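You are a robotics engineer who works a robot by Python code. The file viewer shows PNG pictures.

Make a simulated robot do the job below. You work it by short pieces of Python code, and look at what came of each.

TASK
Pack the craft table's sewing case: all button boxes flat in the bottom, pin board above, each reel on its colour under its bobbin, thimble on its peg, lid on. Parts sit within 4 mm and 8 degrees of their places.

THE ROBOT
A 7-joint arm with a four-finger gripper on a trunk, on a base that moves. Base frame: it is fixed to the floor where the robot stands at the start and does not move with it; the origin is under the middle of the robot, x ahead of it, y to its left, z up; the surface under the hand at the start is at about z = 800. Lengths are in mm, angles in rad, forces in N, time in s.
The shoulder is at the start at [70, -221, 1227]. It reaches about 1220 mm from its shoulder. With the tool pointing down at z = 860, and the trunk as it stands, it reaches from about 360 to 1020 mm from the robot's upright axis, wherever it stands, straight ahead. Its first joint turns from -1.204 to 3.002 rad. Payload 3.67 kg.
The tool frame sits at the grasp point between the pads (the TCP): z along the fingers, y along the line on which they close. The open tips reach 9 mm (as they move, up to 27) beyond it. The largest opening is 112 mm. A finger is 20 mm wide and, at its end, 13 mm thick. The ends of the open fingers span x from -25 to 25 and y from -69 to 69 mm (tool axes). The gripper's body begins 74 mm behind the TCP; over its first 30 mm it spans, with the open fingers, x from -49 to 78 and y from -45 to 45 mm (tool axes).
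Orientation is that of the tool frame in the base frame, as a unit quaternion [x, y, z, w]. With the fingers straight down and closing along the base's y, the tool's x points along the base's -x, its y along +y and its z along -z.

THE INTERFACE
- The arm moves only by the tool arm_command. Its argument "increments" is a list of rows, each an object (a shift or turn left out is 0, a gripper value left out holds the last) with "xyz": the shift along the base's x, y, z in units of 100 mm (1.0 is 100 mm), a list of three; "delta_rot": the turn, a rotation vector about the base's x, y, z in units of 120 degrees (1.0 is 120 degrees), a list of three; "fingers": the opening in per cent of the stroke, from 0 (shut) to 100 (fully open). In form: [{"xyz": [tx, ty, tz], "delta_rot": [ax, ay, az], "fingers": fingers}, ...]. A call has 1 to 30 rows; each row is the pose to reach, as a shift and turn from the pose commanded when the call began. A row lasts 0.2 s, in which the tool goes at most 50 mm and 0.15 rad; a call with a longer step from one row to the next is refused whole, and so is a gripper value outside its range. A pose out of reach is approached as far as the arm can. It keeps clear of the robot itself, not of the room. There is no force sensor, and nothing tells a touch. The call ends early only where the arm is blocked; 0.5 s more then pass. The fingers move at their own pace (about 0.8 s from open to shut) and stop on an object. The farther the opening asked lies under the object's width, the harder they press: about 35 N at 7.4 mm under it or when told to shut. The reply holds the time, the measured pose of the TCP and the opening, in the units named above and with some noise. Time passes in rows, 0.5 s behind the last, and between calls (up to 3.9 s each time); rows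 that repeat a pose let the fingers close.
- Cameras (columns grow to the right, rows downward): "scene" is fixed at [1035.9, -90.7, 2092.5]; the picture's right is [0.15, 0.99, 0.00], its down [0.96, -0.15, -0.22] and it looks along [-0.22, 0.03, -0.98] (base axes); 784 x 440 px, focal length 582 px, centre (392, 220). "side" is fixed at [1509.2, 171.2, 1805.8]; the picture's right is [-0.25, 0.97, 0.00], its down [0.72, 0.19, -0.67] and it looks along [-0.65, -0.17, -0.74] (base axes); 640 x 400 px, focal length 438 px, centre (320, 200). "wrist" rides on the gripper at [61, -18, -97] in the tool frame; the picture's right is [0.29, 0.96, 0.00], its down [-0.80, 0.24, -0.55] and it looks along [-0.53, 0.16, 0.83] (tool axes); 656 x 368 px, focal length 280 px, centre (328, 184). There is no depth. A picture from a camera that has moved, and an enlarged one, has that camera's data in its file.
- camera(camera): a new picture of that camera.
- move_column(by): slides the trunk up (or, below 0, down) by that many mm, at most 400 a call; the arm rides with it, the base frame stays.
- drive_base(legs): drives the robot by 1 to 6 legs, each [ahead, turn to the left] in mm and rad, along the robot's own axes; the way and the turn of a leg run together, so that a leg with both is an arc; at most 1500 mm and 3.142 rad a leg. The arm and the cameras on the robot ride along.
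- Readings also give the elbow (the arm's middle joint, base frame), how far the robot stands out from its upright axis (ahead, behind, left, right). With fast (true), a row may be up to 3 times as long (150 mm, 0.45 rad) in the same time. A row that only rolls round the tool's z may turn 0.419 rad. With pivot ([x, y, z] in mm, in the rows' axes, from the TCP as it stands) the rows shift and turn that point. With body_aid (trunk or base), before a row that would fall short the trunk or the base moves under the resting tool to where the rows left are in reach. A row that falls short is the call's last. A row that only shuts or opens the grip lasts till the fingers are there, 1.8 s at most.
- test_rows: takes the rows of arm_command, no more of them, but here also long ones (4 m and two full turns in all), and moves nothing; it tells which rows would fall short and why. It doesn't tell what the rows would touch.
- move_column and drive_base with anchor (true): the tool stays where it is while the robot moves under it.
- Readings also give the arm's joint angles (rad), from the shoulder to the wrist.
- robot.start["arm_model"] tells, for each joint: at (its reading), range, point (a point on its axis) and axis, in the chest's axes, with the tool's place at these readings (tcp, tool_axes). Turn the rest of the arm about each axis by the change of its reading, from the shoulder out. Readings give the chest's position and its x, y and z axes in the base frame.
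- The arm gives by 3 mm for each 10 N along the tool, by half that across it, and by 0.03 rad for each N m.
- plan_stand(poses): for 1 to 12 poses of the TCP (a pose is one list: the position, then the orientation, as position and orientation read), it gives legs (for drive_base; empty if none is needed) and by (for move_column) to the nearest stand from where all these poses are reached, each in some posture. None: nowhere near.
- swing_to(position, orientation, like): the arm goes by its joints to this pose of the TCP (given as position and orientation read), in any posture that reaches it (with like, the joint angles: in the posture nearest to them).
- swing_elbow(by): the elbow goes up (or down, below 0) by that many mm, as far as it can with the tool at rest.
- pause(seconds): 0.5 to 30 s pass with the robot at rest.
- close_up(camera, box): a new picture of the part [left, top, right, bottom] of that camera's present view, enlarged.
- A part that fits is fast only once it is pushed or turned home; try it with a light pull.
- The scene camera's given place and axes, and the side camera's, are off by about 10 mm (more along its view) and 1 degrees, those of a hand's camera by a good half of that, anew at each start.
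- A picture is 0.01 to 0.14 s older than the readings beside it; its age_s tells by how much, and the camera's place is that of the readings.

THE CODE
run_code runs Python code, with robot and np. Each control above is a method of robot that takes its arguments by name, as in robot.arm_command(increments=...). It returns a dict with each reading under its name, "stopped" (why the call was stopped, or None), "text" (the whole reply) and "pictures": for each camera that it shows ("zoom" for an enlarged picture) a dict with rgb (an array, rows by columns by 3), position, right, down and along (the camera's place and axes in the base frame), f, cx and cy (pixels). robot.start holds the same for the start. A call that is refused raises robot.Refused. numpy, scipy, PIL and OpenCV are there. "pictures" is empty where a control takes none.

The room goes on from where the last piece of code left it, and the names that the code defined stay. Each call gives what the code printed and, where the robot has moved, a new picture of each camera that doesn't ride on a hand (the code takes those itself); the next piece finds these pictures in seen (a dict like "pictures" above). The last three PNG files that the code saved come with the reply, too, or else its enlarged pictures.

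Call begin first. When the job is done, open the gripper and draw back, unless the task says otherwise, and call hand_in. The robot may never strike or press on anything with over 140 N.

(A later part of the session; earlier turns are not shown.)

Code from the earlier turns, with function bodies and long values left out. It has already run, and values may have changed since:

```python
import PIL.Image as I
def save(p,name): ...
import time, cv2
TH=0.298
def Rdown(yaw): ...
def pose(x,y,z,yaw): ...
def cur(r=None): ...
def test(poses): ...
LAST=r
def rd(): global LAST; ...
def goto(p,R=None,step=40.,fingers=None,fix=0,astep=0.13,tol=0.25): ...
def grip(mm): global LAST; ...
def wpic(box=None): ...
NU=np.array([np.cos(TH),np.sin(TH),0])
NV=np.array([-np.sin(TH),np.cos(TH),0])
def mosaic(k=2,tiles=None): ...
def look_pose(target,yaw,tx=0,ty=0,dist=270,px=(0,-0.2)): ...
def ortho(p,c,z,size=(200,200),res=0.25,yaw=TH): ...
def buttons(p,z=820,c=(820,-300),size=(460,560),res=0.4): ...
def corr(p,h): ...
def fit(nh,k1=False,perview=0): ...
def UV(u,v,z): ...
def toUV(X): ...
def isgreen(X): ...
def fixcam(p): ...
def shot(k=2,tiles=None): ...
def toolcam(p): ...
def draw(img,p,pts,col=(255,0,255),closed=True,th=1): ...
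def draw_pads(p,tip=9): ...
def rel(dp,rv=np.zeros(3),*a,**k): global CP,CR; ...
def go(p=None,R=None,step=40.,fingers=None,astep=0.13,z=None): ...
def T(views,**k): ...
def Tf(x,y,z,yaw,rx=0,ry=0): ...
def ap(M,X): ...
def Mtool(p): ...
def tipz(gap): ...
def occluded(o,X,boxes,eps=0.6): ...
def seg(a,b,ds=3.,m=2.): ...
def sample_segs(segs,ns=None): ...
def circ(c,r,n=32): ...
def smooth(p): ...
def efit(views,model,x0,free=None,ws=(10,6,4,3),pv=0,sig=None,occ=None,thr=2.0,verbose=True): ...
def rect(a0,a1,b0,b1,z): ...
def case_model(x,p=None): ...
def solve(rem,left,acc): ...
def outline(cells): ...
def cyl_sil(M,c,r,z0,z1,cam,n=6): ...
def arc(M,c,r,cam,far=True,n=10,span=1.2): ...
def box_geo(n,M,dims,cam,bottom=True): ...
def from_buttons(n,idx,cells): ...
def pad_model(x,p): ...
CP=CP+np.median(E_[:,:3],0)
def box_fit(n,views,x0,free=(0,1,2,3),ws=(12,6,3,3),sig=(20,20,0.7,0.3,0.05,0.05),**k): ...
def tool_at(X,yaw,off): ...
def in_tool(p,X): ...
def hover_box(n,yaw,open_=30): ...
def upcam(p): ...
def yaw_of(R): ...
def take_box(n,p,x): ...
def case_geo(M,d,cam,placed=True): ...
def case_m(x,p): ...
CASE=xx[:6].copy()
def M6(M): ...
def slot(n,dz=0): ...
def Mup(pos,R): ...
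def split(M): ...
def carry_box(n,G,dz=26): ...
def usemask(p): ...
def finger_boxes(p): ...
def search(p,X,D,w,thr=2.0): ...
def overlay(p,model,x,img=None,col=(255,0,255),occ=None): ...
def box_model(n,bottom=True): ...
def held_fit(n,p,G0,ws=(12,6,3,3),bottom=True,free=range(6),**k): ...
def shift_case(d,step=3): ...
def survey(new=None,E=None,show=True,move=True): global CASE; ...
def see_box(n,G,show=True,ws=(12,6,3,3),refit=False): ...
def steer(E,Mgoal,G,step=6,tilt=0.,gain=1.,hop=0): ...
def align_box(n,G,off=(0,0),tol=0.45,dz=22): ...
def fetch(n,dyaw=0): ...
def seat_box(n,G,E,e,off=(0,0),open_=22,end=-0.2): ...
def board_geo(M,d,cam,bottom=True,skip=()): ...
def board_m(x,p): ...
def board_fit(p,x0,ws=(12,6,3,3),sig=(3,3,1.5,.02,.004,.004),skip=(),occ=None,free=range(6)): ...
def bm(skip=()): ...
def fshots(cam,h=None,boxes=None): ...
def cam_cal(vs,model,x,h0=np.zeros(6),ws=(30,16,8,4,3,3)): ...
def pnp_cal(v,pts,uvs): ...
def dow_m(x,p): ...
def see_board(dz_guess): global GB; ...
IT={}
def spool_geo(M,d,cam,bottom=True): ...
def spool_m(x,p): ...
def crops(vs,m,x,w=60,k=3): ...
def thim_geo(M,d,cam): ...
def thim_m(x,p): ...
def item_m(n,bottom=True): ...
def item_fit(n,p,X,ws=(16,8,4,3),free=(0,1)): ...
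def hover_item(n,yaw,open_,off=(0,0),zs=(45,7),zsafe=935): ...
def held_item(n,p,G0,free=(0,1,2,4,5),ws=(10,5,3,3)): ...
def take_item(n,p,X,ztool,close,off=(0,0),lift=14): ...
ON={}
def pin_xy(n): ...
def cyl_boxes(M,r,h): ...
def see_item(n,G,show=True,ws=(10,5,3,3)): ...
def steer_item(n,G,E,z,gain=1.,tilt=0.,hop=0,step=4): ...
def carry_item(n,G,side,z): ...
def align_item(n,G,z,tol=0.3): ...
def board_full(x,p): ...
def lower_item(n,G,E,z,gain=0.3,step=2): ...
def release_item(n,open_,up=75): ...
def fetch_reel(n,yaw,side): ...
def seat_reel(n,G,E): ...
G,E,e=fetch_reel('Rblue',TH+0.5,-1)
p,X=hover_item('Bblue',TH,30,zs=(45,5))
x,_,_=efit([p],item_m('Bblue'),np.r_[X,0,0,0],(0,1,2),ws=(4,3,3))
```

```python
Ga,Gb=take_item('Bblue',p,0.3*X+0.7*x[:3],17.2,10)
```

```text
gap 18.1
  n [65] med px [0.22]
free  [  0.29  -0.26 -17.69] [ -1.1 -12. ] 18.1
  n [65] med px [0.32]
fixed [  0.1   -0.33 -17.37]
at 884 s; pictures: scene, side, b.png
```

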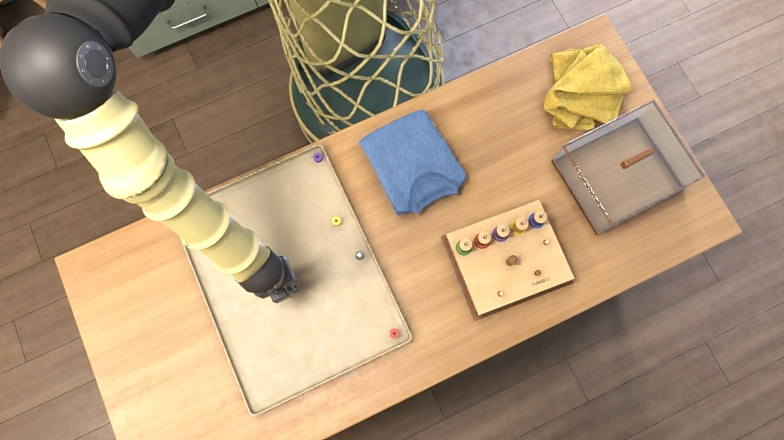

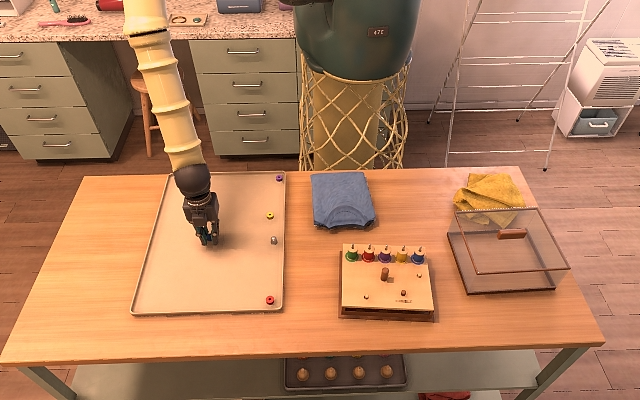

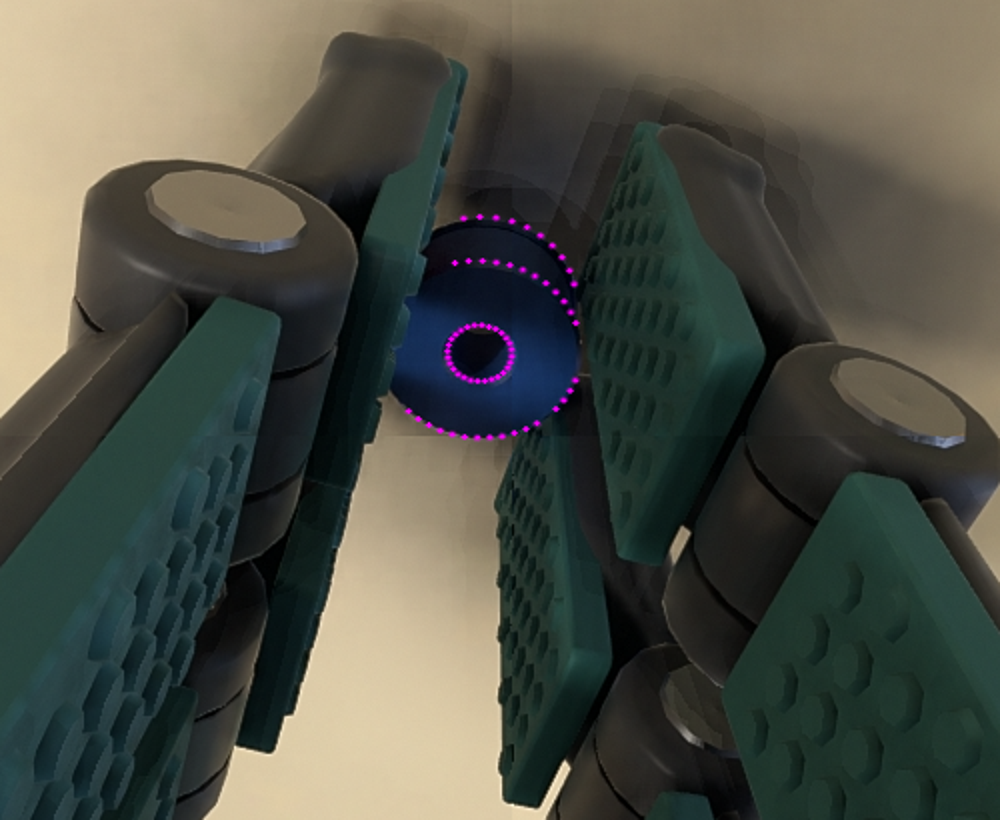

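```python
BOARD=M6(Tf(*CASE)@Tf(-0.3,0.3,41.5,-0.005))
G=Gb.copy(); go(z=930,step=20); carry_item('Bblue',G,-1,65); E,e=align_item('Bblue',G,59,tol=0.35)
```

```text
n [68] med px [0.71]
  n [130] med px [0.09]
slip [-0.15  0.29] | board seen [-1.71  0.19  0.19] [0.8 2.  0.5] | bottom-pin [-0.18 -1.17 63.78] [-0.2  0.6]
  n [68] med px [0.74]
  n [115] med px [0.06]
slip [-0.19  0.38] | board seen [-0.3  -0.91  0.  ] [ 1.4  1.4 -0.3] | bottom-pin [ 0.58  1.   58.59] [0.1 0.9]
  n [66] med px [0.57]
  n [120] med px [0.07]
slip [-0.14  0.28] | board seen [-0.27 -0.88 -0.04] [ 1.5  1.5 -0.2] | bottom-pin [ 0.35  0.53 59.11] [0.1 0.8]
  n [66] med px [0.54]
  n [126] med px [0.09]
slip [-0.13  0.27] | board seen [ 0.46 -0.78  1.58] [-0.3 -0.7 -0.7] | bottom-pin [-0.45 -0.04 58.26] [-0.2  0.7]
  n [66] med px [0.55]
  n [126] med px [0.07]
slip [-0.15  0.28] | board seen [ 1.19 -0.7   0.37] [1.1 1.1 0. ] | bottom-pin [-0.83 -0.16 59.26] [-0.1  0.5]
  n [66] med px [0.55]
  n [126] med px [0.06]
slip [-0.14  0.28] | board seen [0.36 0.08 0.49] [ 1.   0.8 -1.8] | bottom-pin [-0.13 -0.15 59.27] [-0.2  0.4]
at 913 s; pictures: scene, side, a.png
```

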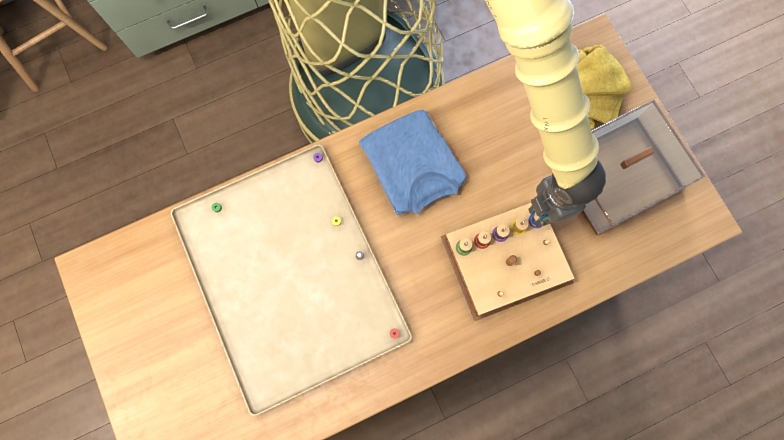

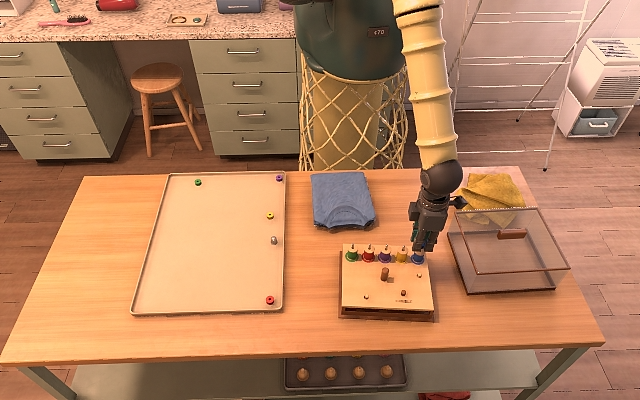

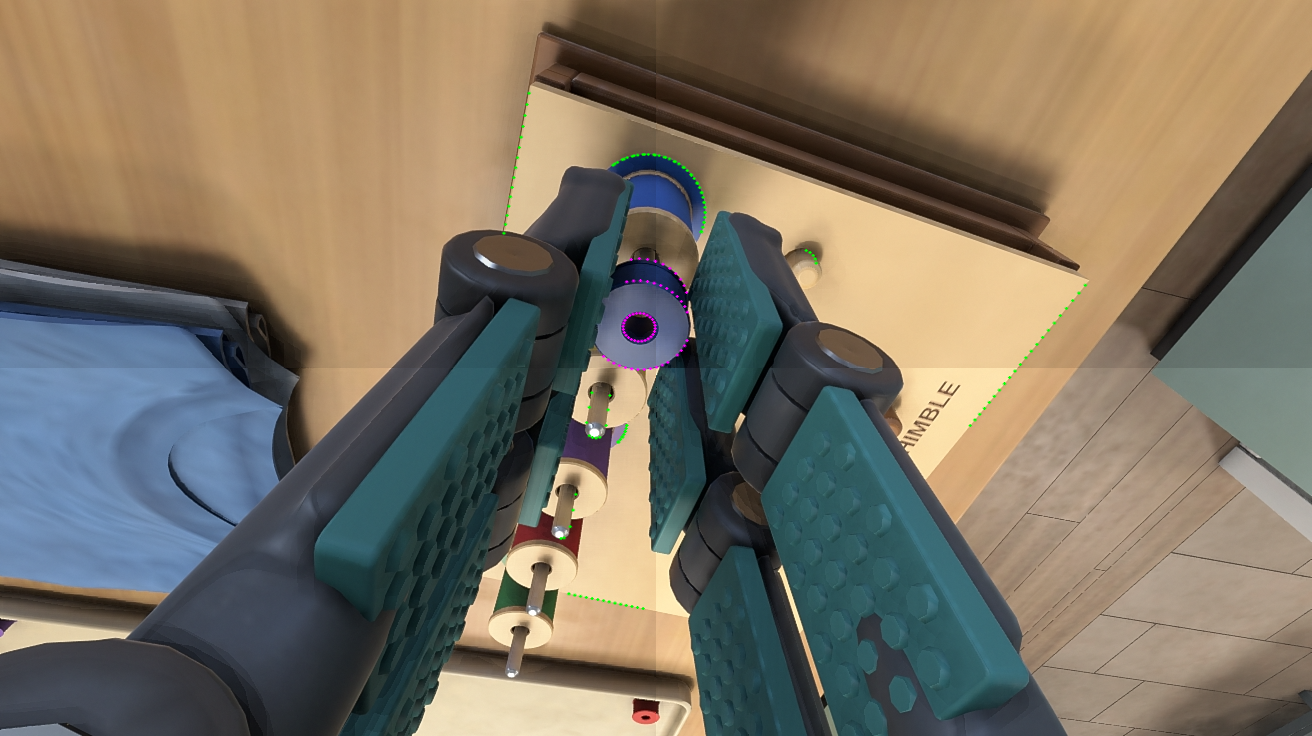

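```python
def seat_bobbin(n,G,E):
    E,e=lower_item(n,G,E,52,gain=0,step=1.2)
    for z in (44,38.2): E,e=lower_item(n,G,E,z,gain=0.3,step=2)
    release_item(n,27,60); ON[n]=49.5
    save(fshots('side',boxes=[[325,215,432,282]])[0],'b.png')
seat_bobbin('Bblue',G,E)
```

```text
n [66] med px [0.47]
  n [116] med px [0.07]
slip [-0.11  0.24] | board seen [ 0.15 -1.44 -0.2 ] [2.1 1.2 0.4] | bottom-pin [ 0.54  0.46 52.54] [0.3 1. ]
  n [66] med px [0.47]
  n [117] med px [0.08]
slip [-0.08  0.18] | board seen [-0.2  -1.59  0.84] [ 1.2  1.  -0.8] | bottom-pin [ 0.19  0.19 44.38] [-0.2  0.6]
  n [64] med px [0.5]
  n [105] med px [0.07]
slip [-0.22  0.21] | board seen [-0.17 -0.6   0.57] [ 2.4 -0.3 -0.9] | bottom-pin [ 0.02 -0.48 38.07] [0.7 0.9]
open 27.2
at 925 s; pictures: scene, side, a.png, b.png
```

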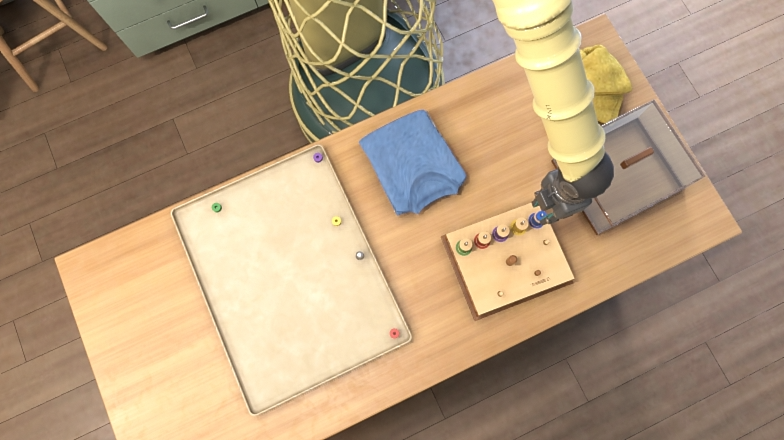

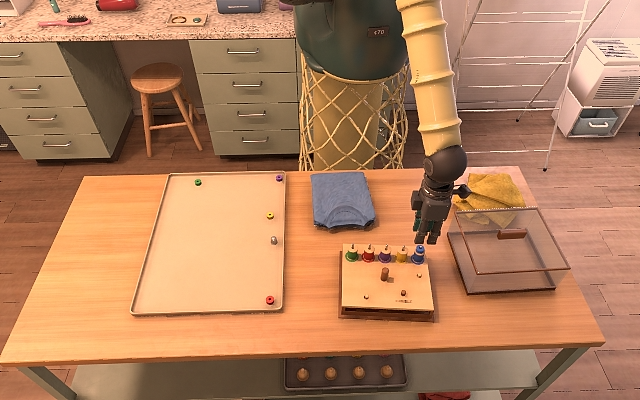

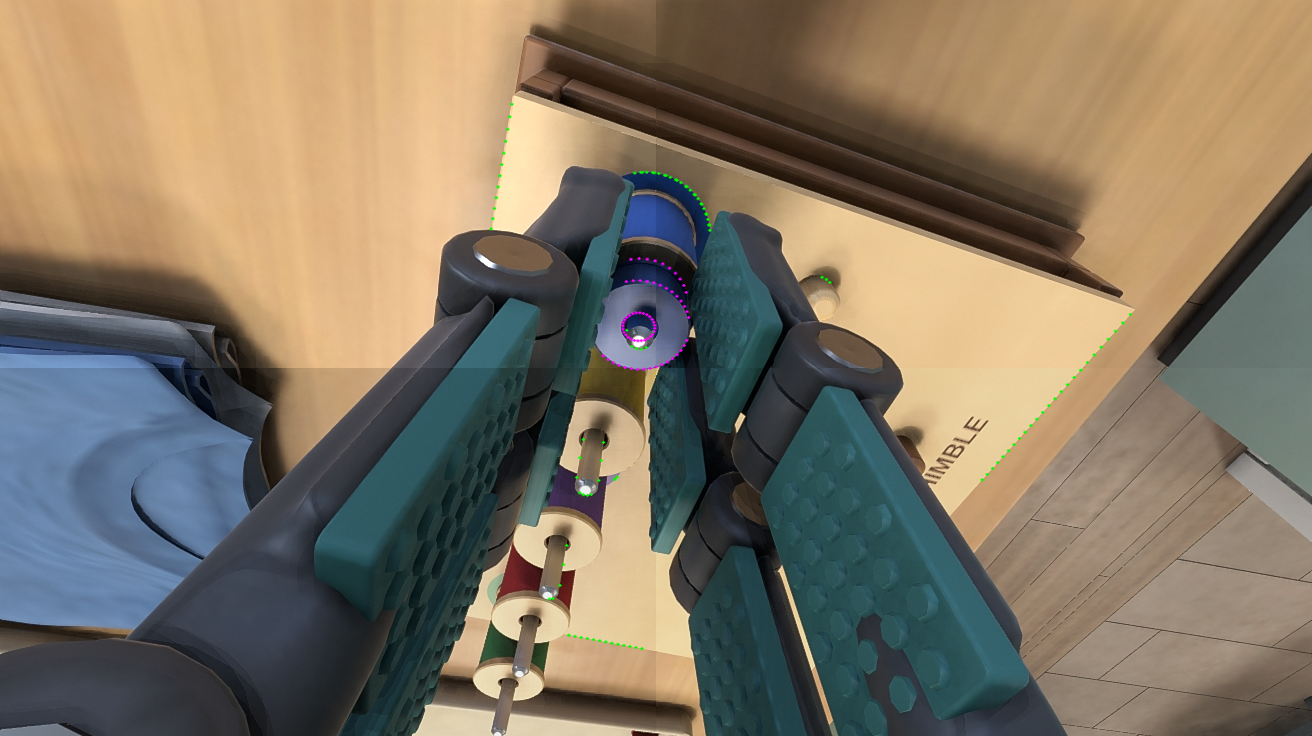

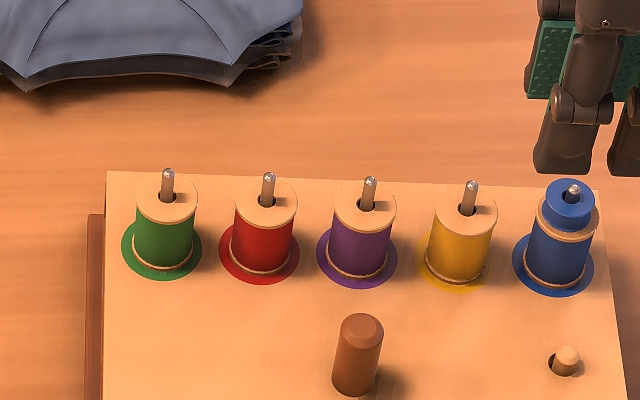

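```python
def foot(p,X,yaw,open_,off=(0,0),name='b.png'):
    im,W=ortho(p,X,816,(110,110),0.2); im=im.copy(); R=Rdown(yaw)
    for s in (-1,1):
        for a,b in ((5,25.3),(-25.3,-5)):
            P=np.array([R.apply([x-off[0],y-off[1],0]) for x,y in ((a,s*open_/2),(b,s*open_/2),(b,s*(open_/2+13.5)),(a,s*(open_/2+13.5)))])
            q=np.c_[P@NV,P@NU]/0.2+275; cv2.polylines(im,[np.round(q).astype(np.int32)],True,(255,0,255),1)
    I.fromarray(im).save(name)
def grab_bobbin(n,p,X,off=(0,0),ztool=17.2):
    x,_,_=efit([p],item_m(n),np.r_[X,0,0,0],(0,1,2),ws=(4,3,3)); d=x[:3]-X; print('size fit',d)
    w=0.7 if abs(d[2])<3.5 else 0
    Ga,Gb=take_item(n,p,X+w*d,ztool,10,off=off,lift=20); return Ga,Gb
def bring_bobbin(n,Ga,Gb,side):
    assert 17<LAST['finger_gap']<20 and abs(Gb[2]+17.2)<2.2 and np.abs(Ga[4:]).max()<0.05
    go(z=900,step=20)
    if toUV(CP)[0]<560: go(CP+NU*100)
    carry_item(n,Gb,side,65); E,e=align_item(n,Gb,59,tol=0.35); return Gb,E,e
n='Byellow'; go(z=985); X=IT[n]; go([X[0],X[1],960],TH)
p,X=hover_item(n,TH,28,zs=(45,6)); foot(p,X,TH,28,name='c.png')
Ga,Gb=grab_bobbin(n,p,X); G,E,e=bring_bobbin(n,Ga,Gb,1)
```

```text
n [92] med px [0.26]
Byellow moved [2.89 1.25 0.  ] in tool [-3.1   1.3  71.05]
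  n [92] med px [0.47]
Byellow moved [-1.16 -0.82  0.  ] in tool [-0.44  0.79 30.54]
  n [92] med px [0.5]
size fit [ 0.26  0.2  -0.74]
gap 18.1
  n [65] med px [0.32]
free  [  0.6   -0.27 -17.77] [ -3.6 -15.9] 18.1
  n [66] med px [0.44]
fixed [  0.1   -0.46 -16.86]
  n [66] med px [0.36]
  n [196] med px [0.08]
slip [ 0.07 -0.1 ] | board seen [-0.04  0.17  1.21] [0.4 0.1 0.1] | bottom-pin [-0.71 -1.36 62.46] [ 0.1 -1.3]
  n [66] med px [0.32]
  n [190] med px [0.08]
slip [ 0.07 -0.09] | board seen [-0.45 -1.82  0.38] [ 0.3  0.1 -0.5] | bottom-pin [-0.38  0.59 59.8 ] [-0.1 -1.3]
  n [66] med px [0.37]
  n [193] med px [0.1]
slip [ 0.06 -0.08] | board seen [ 0.16 -0.04  0.54] [-0.2 -0.6  1.2] | bottom-pin [ 0.4  -0.24 58.45] [-0.3 -1.5]
  n [66] med px [0.32]
  n [193] med px [0.12]
slip [ 0.08 -0.1 ] | board seen [0.57 0.15 0.53] [ 0.1 -0.9  0.9] | bottom-pin [ 0.76 -0.11 59.8 ] [ 0.3 -0.9]
  n [66] med px [0.31]
  n [190] med px [0.09]
slip [ 0.08 -0.09] | board seen [-0.27 -0.52  0.17] [-1.  -0.1  0.2] | bottom-pin [-0.51  0.44 58.69] [ 0.1 -1.2]
  n [66] med px [0.3]
  n [192] med px [0.08]
slip [ 0.09 -0.1 ] | board seen [ 0.79 -0.09  0.36] [-1.8  1.4 -0.6] | bottom-pin [-0.15  0.61 59.36] [ 0.3 -1.4]
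  n [66] med px [0.39]
  n [194] med px [0.11]
slip [ 0.07 -0.15] | board seen [-0.7   0.64  0.76] [0.9 0.3 1.6] | bottom-pin [ 0.52 -0.53 58.97] [ 0.1 -1.1]
  n [66] med px [0.37]
  n [188] med px [0.1]
slip [ 0.07 -0.13] | board seen [0.58 0.59 0.13] [0.6 0.1 1.1] | bottom-pin [-0.73 -0.23 58.31] [ 0.2 -1.1]
at 976 s; pictures: scene, side, c.png, b.png, a.png
```

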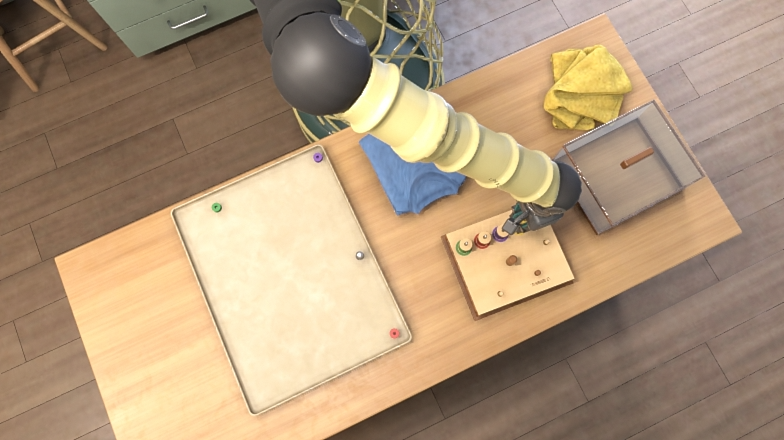

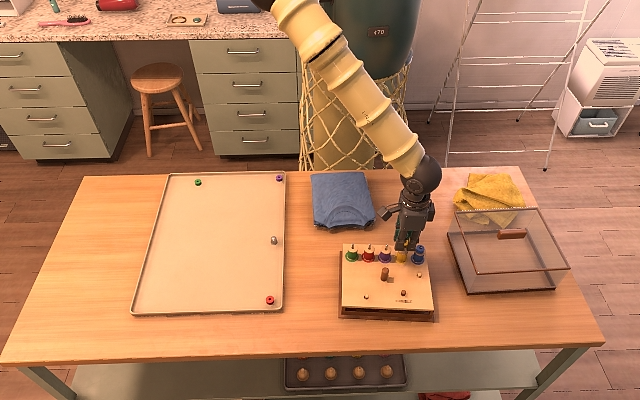

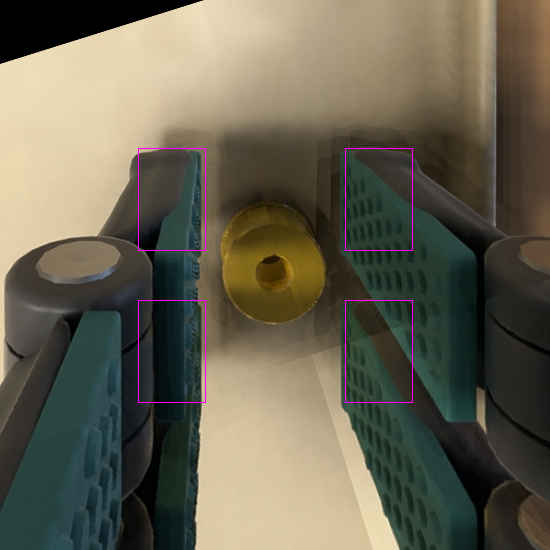

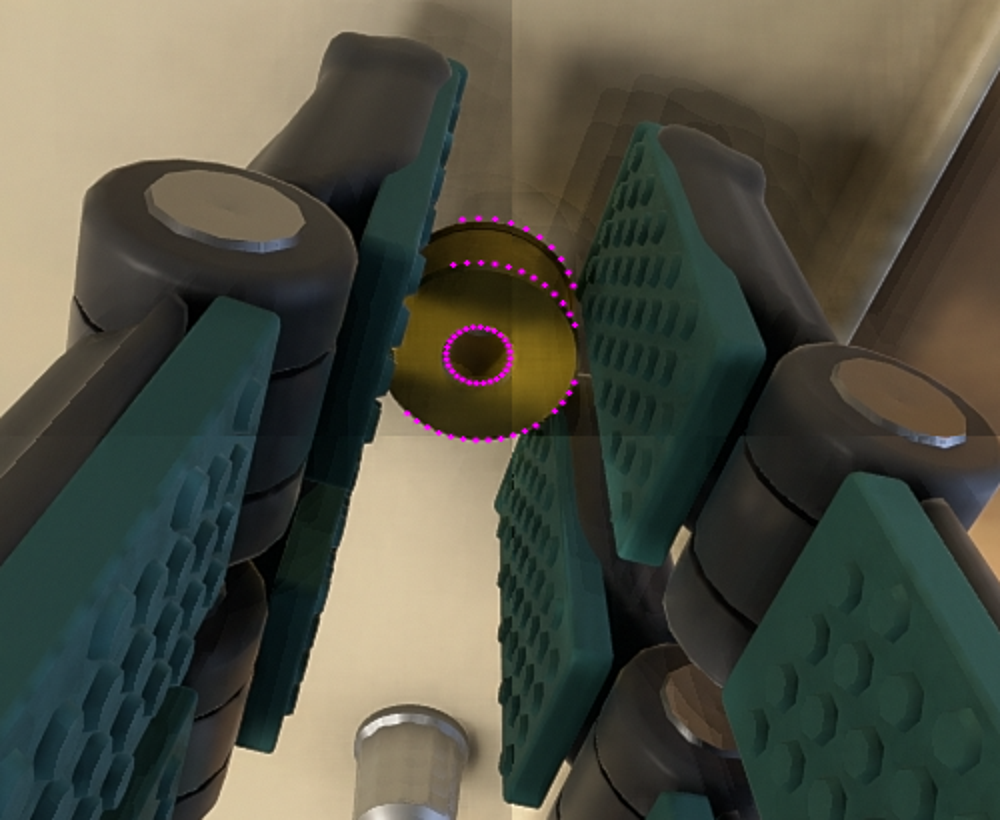

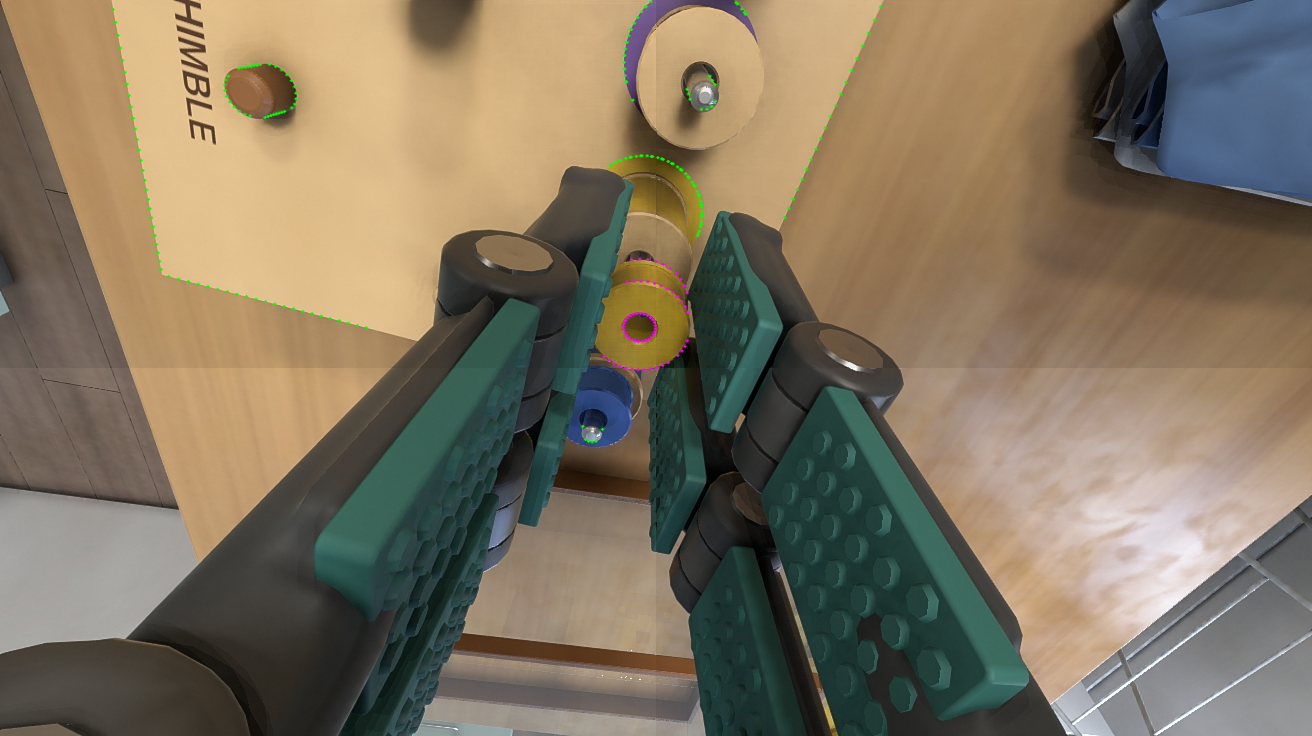

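```python
def align_item(n,G,z,tol=0.3,gains=(1,0.5,0.35,0.3,0.25)):
    E,e,G2=see_item(n,G)
    for i,g in enumerate(gains):
        if i>=2 and np.hypot(*e[:2])<tol+0.15 and e[2]<z+1.5 and np.abs(E[4:]).max()<0.008: break
        steer_item(n,G,E,z,gain=g,tilt=0.7 if np.abs(E[4:]).max()>0.005 else 0,hop=10); E,e,G2=see_item(n,G)
    return E,e
def seat_bobbin(n,G,E):
    E,e=lower_item(n,G,E,52,gain=0.25,step=1.2)
    for z in (44,38.2): E,e=lower_item(n,G,E,z,gain=0.25,step=2)
    release_item(n,27,60); ON[n]=49.5
    save(fshots('side',boxes=[[325,215,432,282]])[0],'b.png')
E,e=align_item('Byellow',G,59,gains=(0.4,))
seat_bobbin('Byellow',G,E)
```

```text
n [66] med px [0.41]
  n [188] med px [0.11]
slip [ 0.07 -0.16] | board seen [0.59 0.59 0.14] [0.6 0.2 1.3] | bottom-pin [-0.75 -0.22 58.29] [ 0.1 -1.2]
  n [66] med px [0.32]
  n [193] med px [0.09]
slip [ 0.07 -0.1 ] | board seen [0.58 0.47 0.28] [0.3 0.1 1.3] | bottom-pin [ 0.44 -0.99 59.16] [ 0.1 -1.3]
  n [66] med px [0.35]
  n [188] med px [0.09]
slip [ 0.06 -0.14] | board seen [-0.13 -0.18  0.29] [-0.4  1.3  0.5] | bottom-pin [-0.09  0.11 52.01] [ 0.4 -1.2]
  n [66] med px [0.31]
  n [183] med px [0.15]
slip [ 0.05 -0.08] | board seen [-0.47 -0.76  0.45] [-0.2 -0.6  2.3] | bottom-pin [ 0.57  0.17 44.4 ] [ 0.9 -0.4]
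  n [66] med px [0.53]
  n [180] med px [0.12]
slip [ 0.06 -0.15] | board seen [ 0.61 -0.26  1.1 ] [ 0.6 -0.6  2. ] | bottom-pin [-0.21 -0.21 38.64] [ 0.6 -0.1]
open 27.3
at 991 s; pictures: scene, side, a.png, b.png
```

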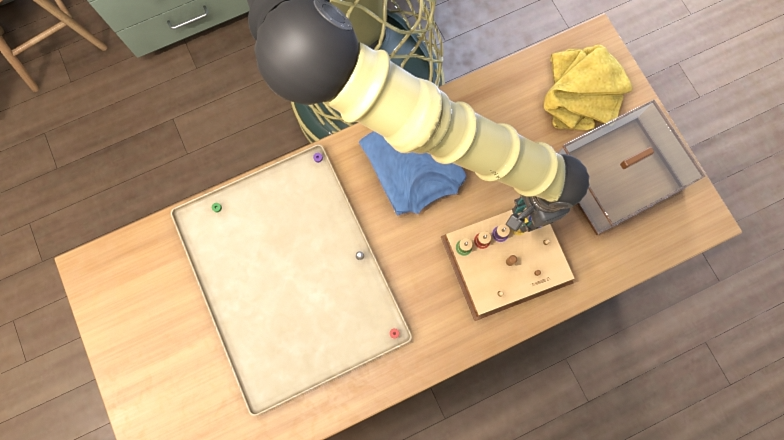

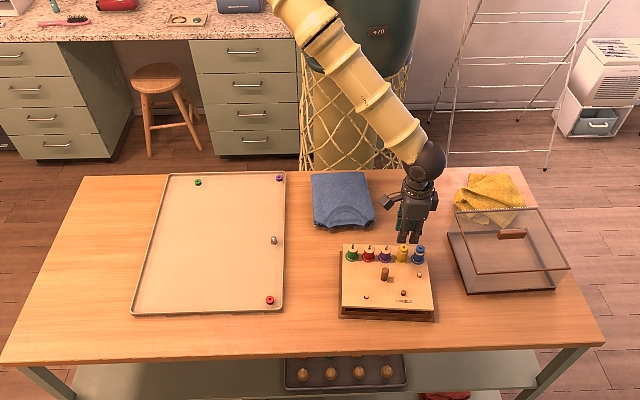

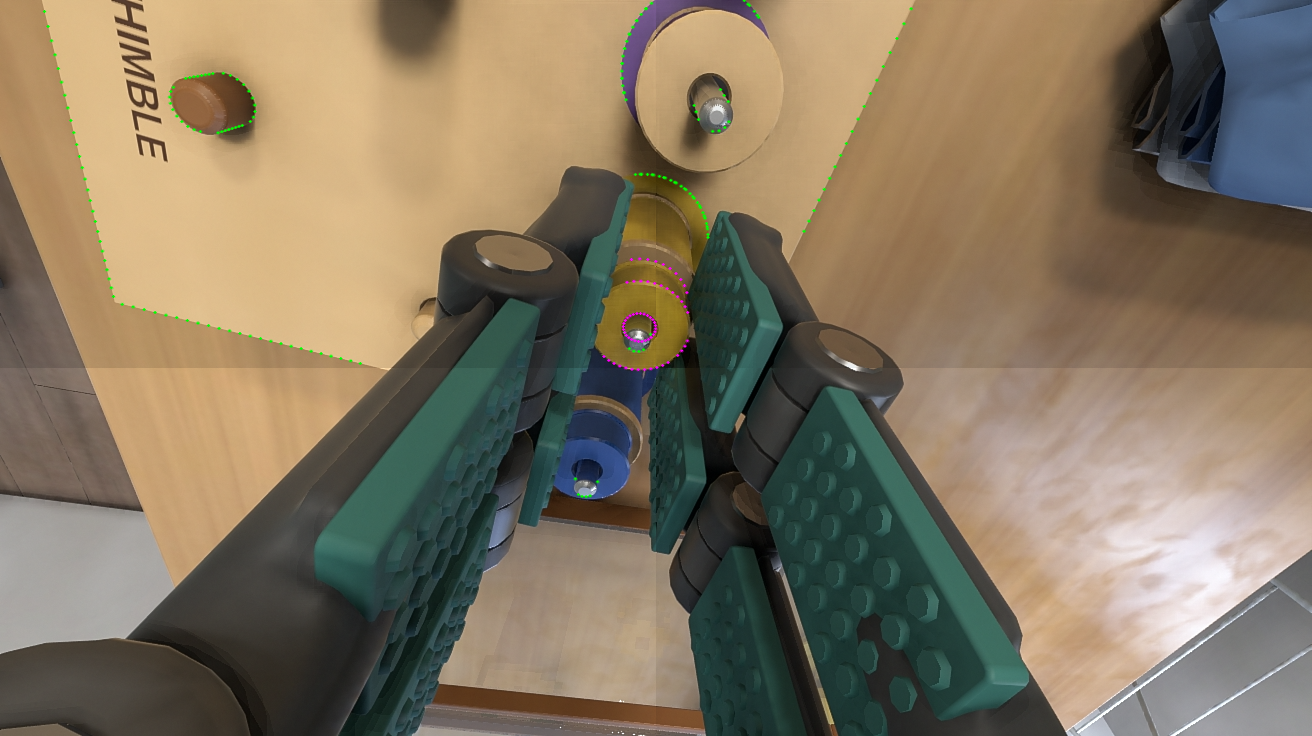

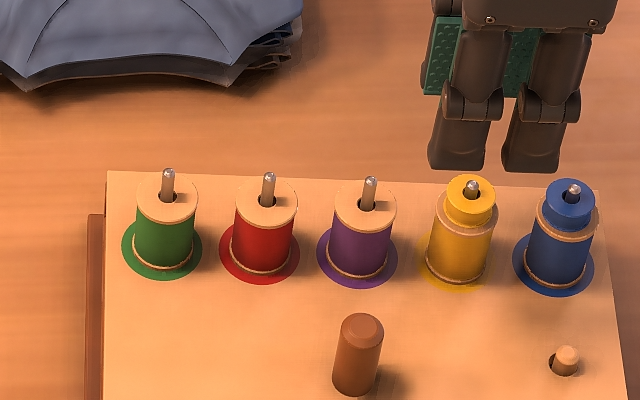

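```python
n='Bred'; go(z=985); X=IT[n]; yaw=TH+np.pi/2; go([X[0],X[1],960],yaw,fingers=100)
go(tool_at(X+[0,0,60],yaw,[0,0,10]),step=25); p=shot(2); X=item_fit(n,p,X,ws=(24,12,6,3,3)); print(toUV(X),X-IT[n]); IT[n]=X
foot(p,X,yaw,27,name='a.png')
```

```text
n [92] med px [0.15]
[ 914.22 -377.75  814.8 ] [ 1.66 -2.08  0.  ]
at 998 s; pictures: scene, side, a.png
```

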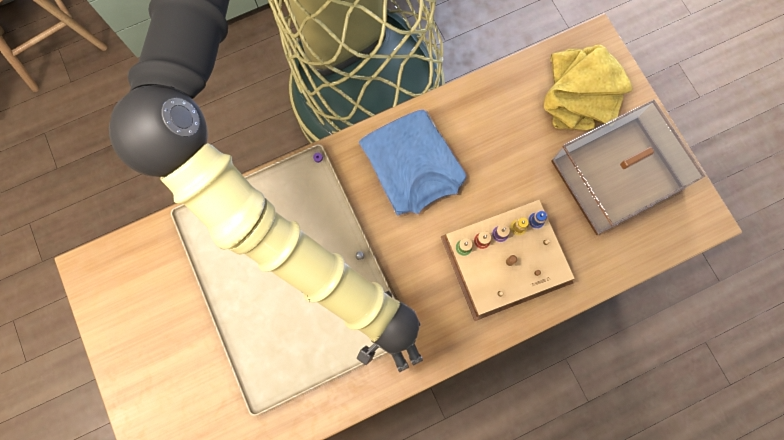

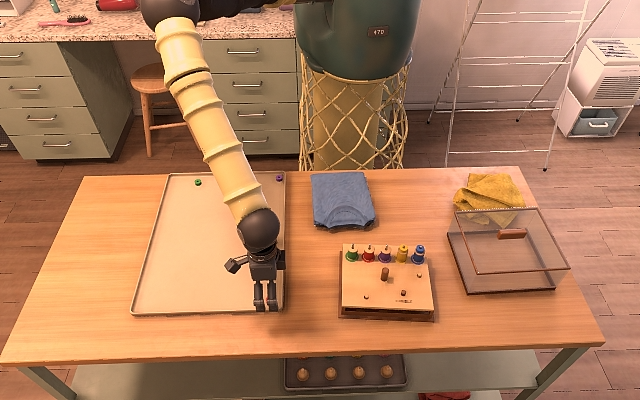

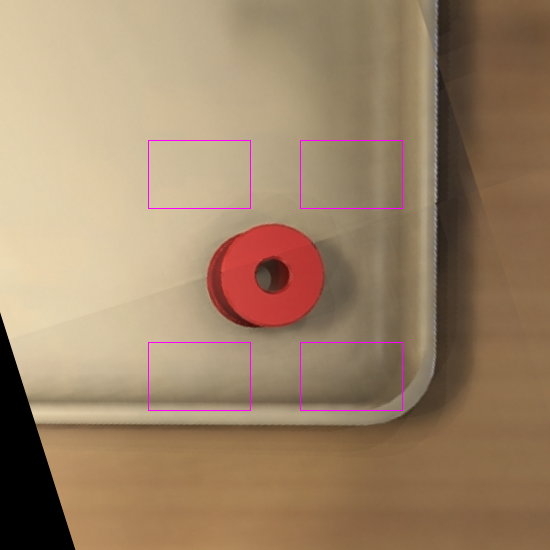

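```python
yaw=TH+np.pi; OFFB=(15,-0.5)
foot(p,X,yaw,25,off=OFFB,name='b.png')
print(test([(*X[:2],935,TH+2.3),(*tool_at(X+[0,0,100],yaw,[15,0,20]),yaw),(*tool_at(X,yaw,[15,0,17]),yaw)]))
p,X=hover_item(n,yaw,25,off=OFFB,zs=(45,6)); print(LAST['joint angles'],LAST['finger_gap'])
```

```text
every row is in reach
  n [88] med px [0.24]
Bred moved [-0.17  2.03  0.  ] in tool [15.06 -2.63 69.59]
  n [92] med px [0.45]
Bred moved [-0.66 -0.6   0.  ] in tool [14.78 -0.73 29.92]
[1.798, 0.759, 0.698, 1.443, -1.255, -0.902, -2.51] 25.4
at 1009 s; pictures: scene, side, b.png, a.png
```

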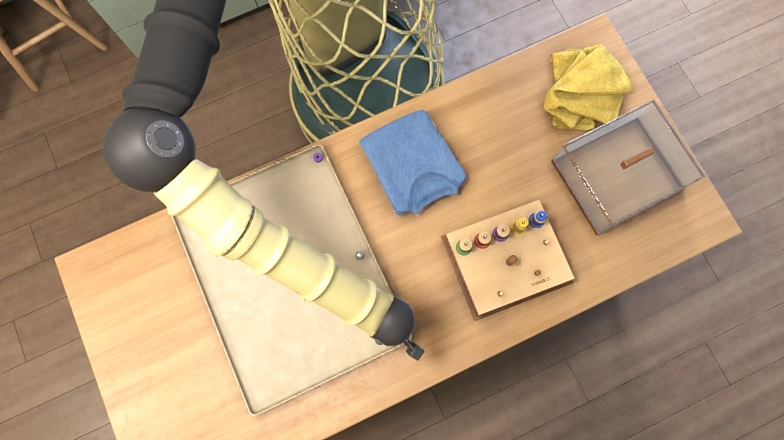

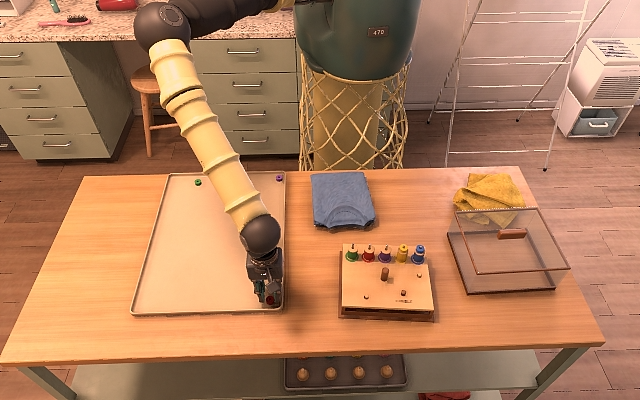

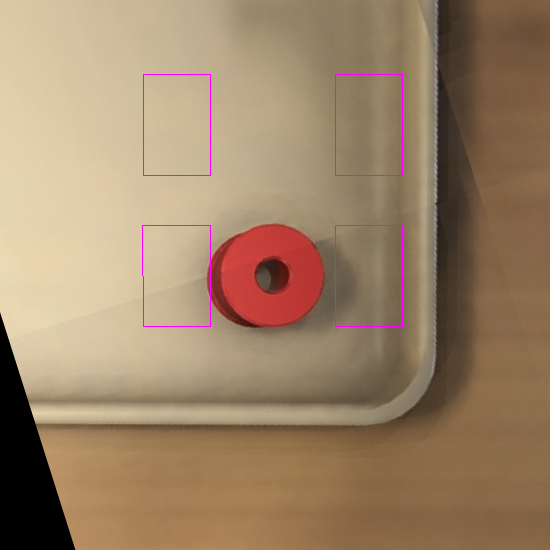

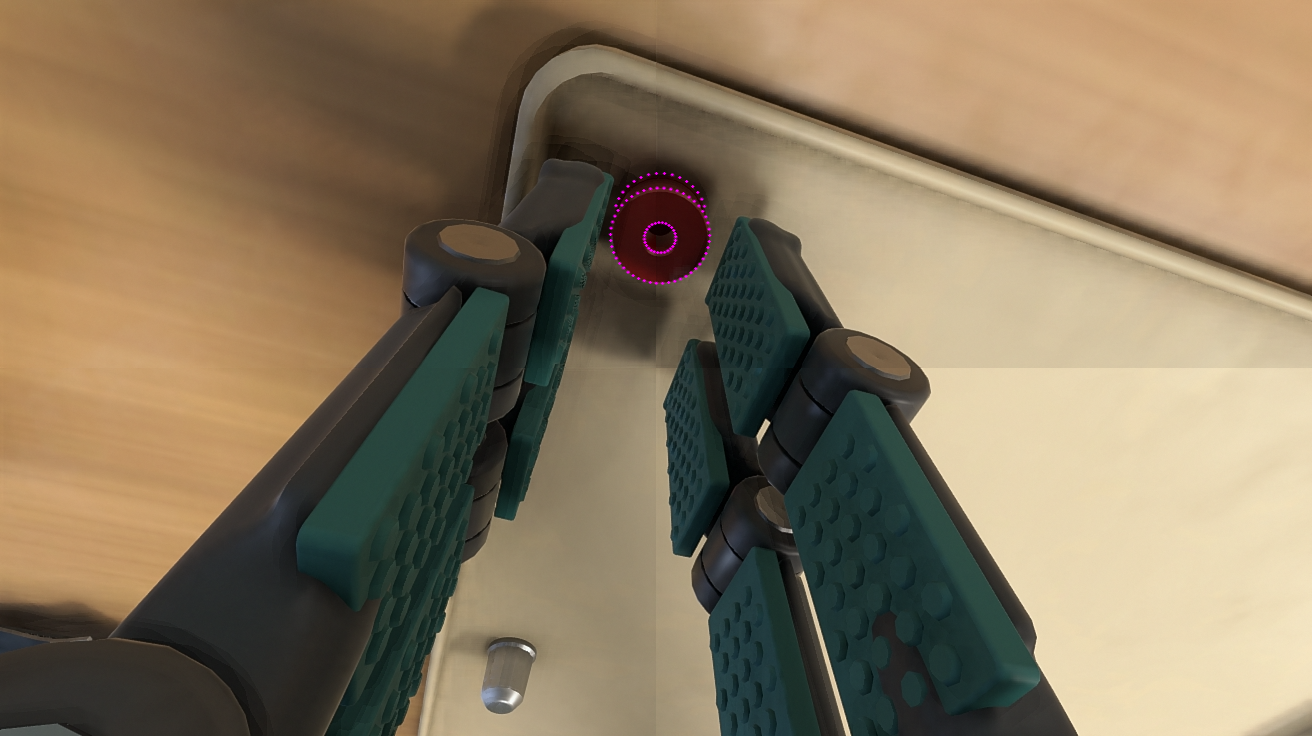

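```python
def relocate(n,p,X,off,dest,yaw2,ztool=18.5):
    Ga,Gb=grab_bobbin(n,p,X,off=off,ztool=ztool)
    assert 19.5<LAST['finger_gap']<22.5
    z0=CP[2]-20; go(z=z0+45,step=12)
    go(tool_at([dest[0],dest[1],CP[2]],yaw2,[off[0],off[1],0]),yaw2,step=25)
    go(z=z0+8,step=8); go(z=z0-0.3,step=2)
    print('open',grip(30)); rd(); go(CP+[0,0,40],step=10)
    IT[n]=np.array([dest[0],dest[1],814.8])
relocate(n,p,X,OFFB,UV(760,-480,0),TH+np.pi/2)
p,X=hover_item(n,TH+np.pi/2,28,zs=(45,6),zsafe=870)
```

```text
n [92] med px [0.4]
size fit [-0.33 -0.23 -1.13]
gap 21.0
  n [77] med px [0.35]
free  [-14.93  -0.14 -19.81] [ 0.7 50.5] 21.0
  n [76] med px [0.93]
fixed [-14.9   -0.2  -20.35]
open 29.8
  n [92] med px [0.18]
Bred moved [-1.2  -2.32  0.  ] in tool [ 0.98 -1.21 69.52]
  n [92] med px [0.4]
Bred moved [ 0.26 -0.68  0.  ] in tool [-0.71 -0.8  30.57]
at 1036 s; pictures: scene, side, b.png, a.png
```

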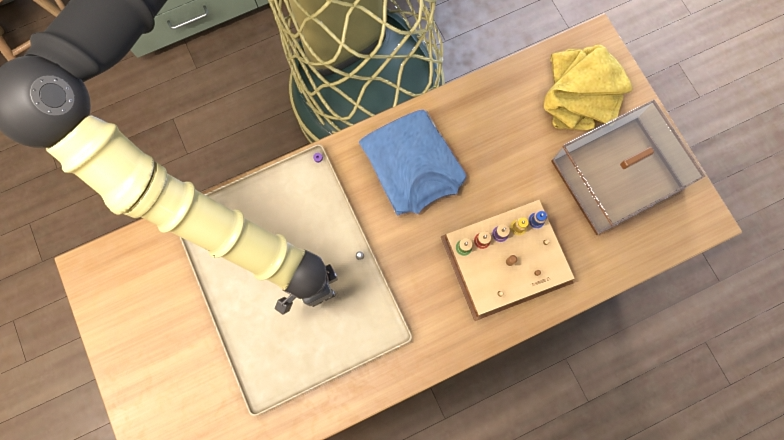

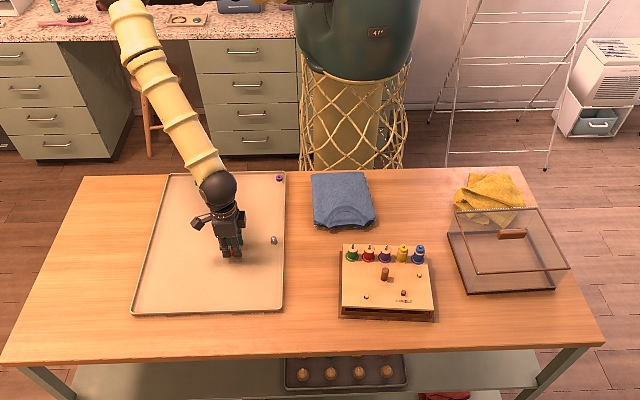

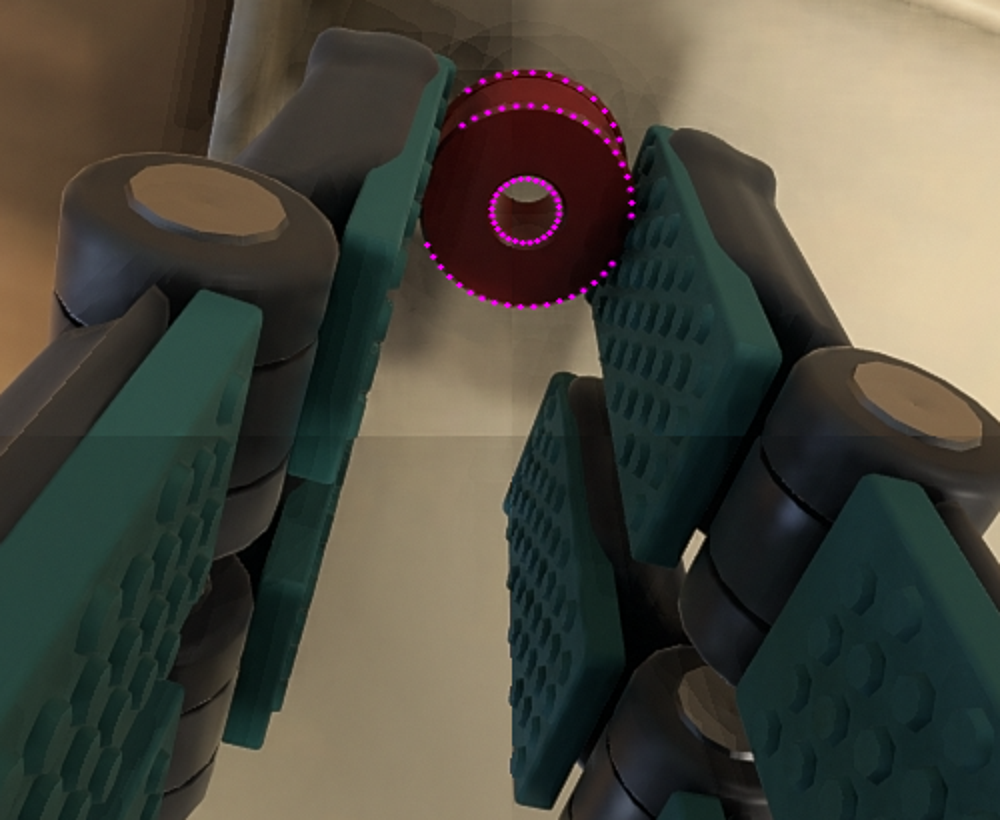

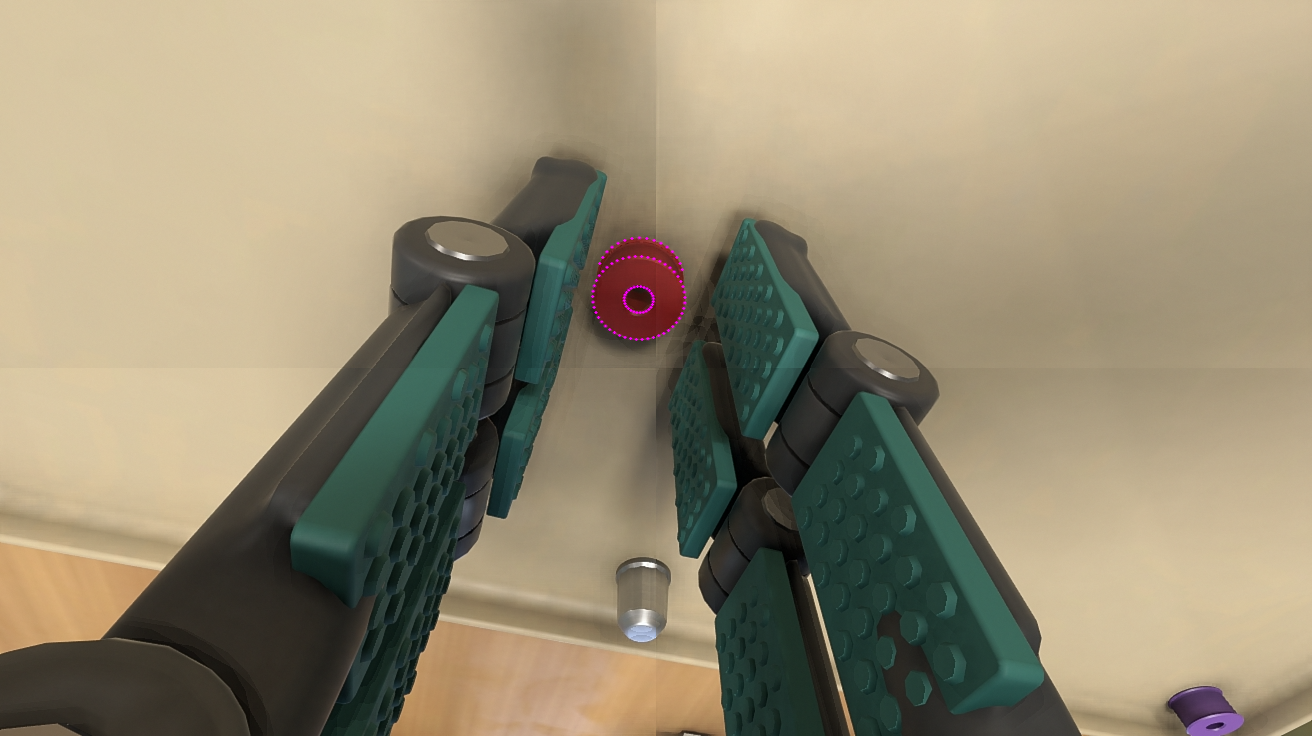

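```python
Ga,Gb=grab_bobbin(n,p,X); G,E,e=bring_bobbin(n,Ga,Gb,1); print(LAST['joint angles'],LAST['elbow'])
```

```text
n [92] med px [0.4]
size fit [-0.08  0.14 -0.38]
gap 18.1
  n [63] med px [0.4]
free  [  0.21  -0.24 -17.72] [ 3.7 -5.8] 17.7
  n [64] med px [0.42]
fixed [  0.1   -0.28 -17.5 ]
  n [63] med px [0.34]
  n [277] med px [0.1]
slip [-0.02  0.06] | board seen [-0.42 -0.51  0.35] [-0.9 -2.   3. ] | bottom-pin [ 0.45 -1.48 62.86] [-1.7 -3.9]
  n [63] med px [0.34]
  n [267] med px [0.11]
slip [-0.02  0.03] | board seen [-0.12 -0.2   0.39] [-1.4 -0.6  0.3] | bottom-pin [-0.32 -0.16 58.8 ] [-1.7 -4. ]
  n [63] med px [0.3]
  n [268] med px [0.1]
slip [-0.02  0.06] | board seen [ 0.25 -1.75 -0.04] [-1.2  0.8 -0.9] | bottom-pin [-0.03  1.17 59.52] [-1.4 -3.7]
  n [63] med px [0.32]
  n [269] med px [0.1]
slip [-0.02  0.04] | board seen [-0.43  0.39  1.28] [1.7 0.5 0.5] | bottom-pin [-0.06  0.46 58.83] [-1.7 -3.9]
[2.0, 0.422, 0.637, 1.705, -1.169, -0.831, -0.428] [708.4, -222.7, 1472.0]
at 1062 s; pictures: scene, side, b.png, a.png
```

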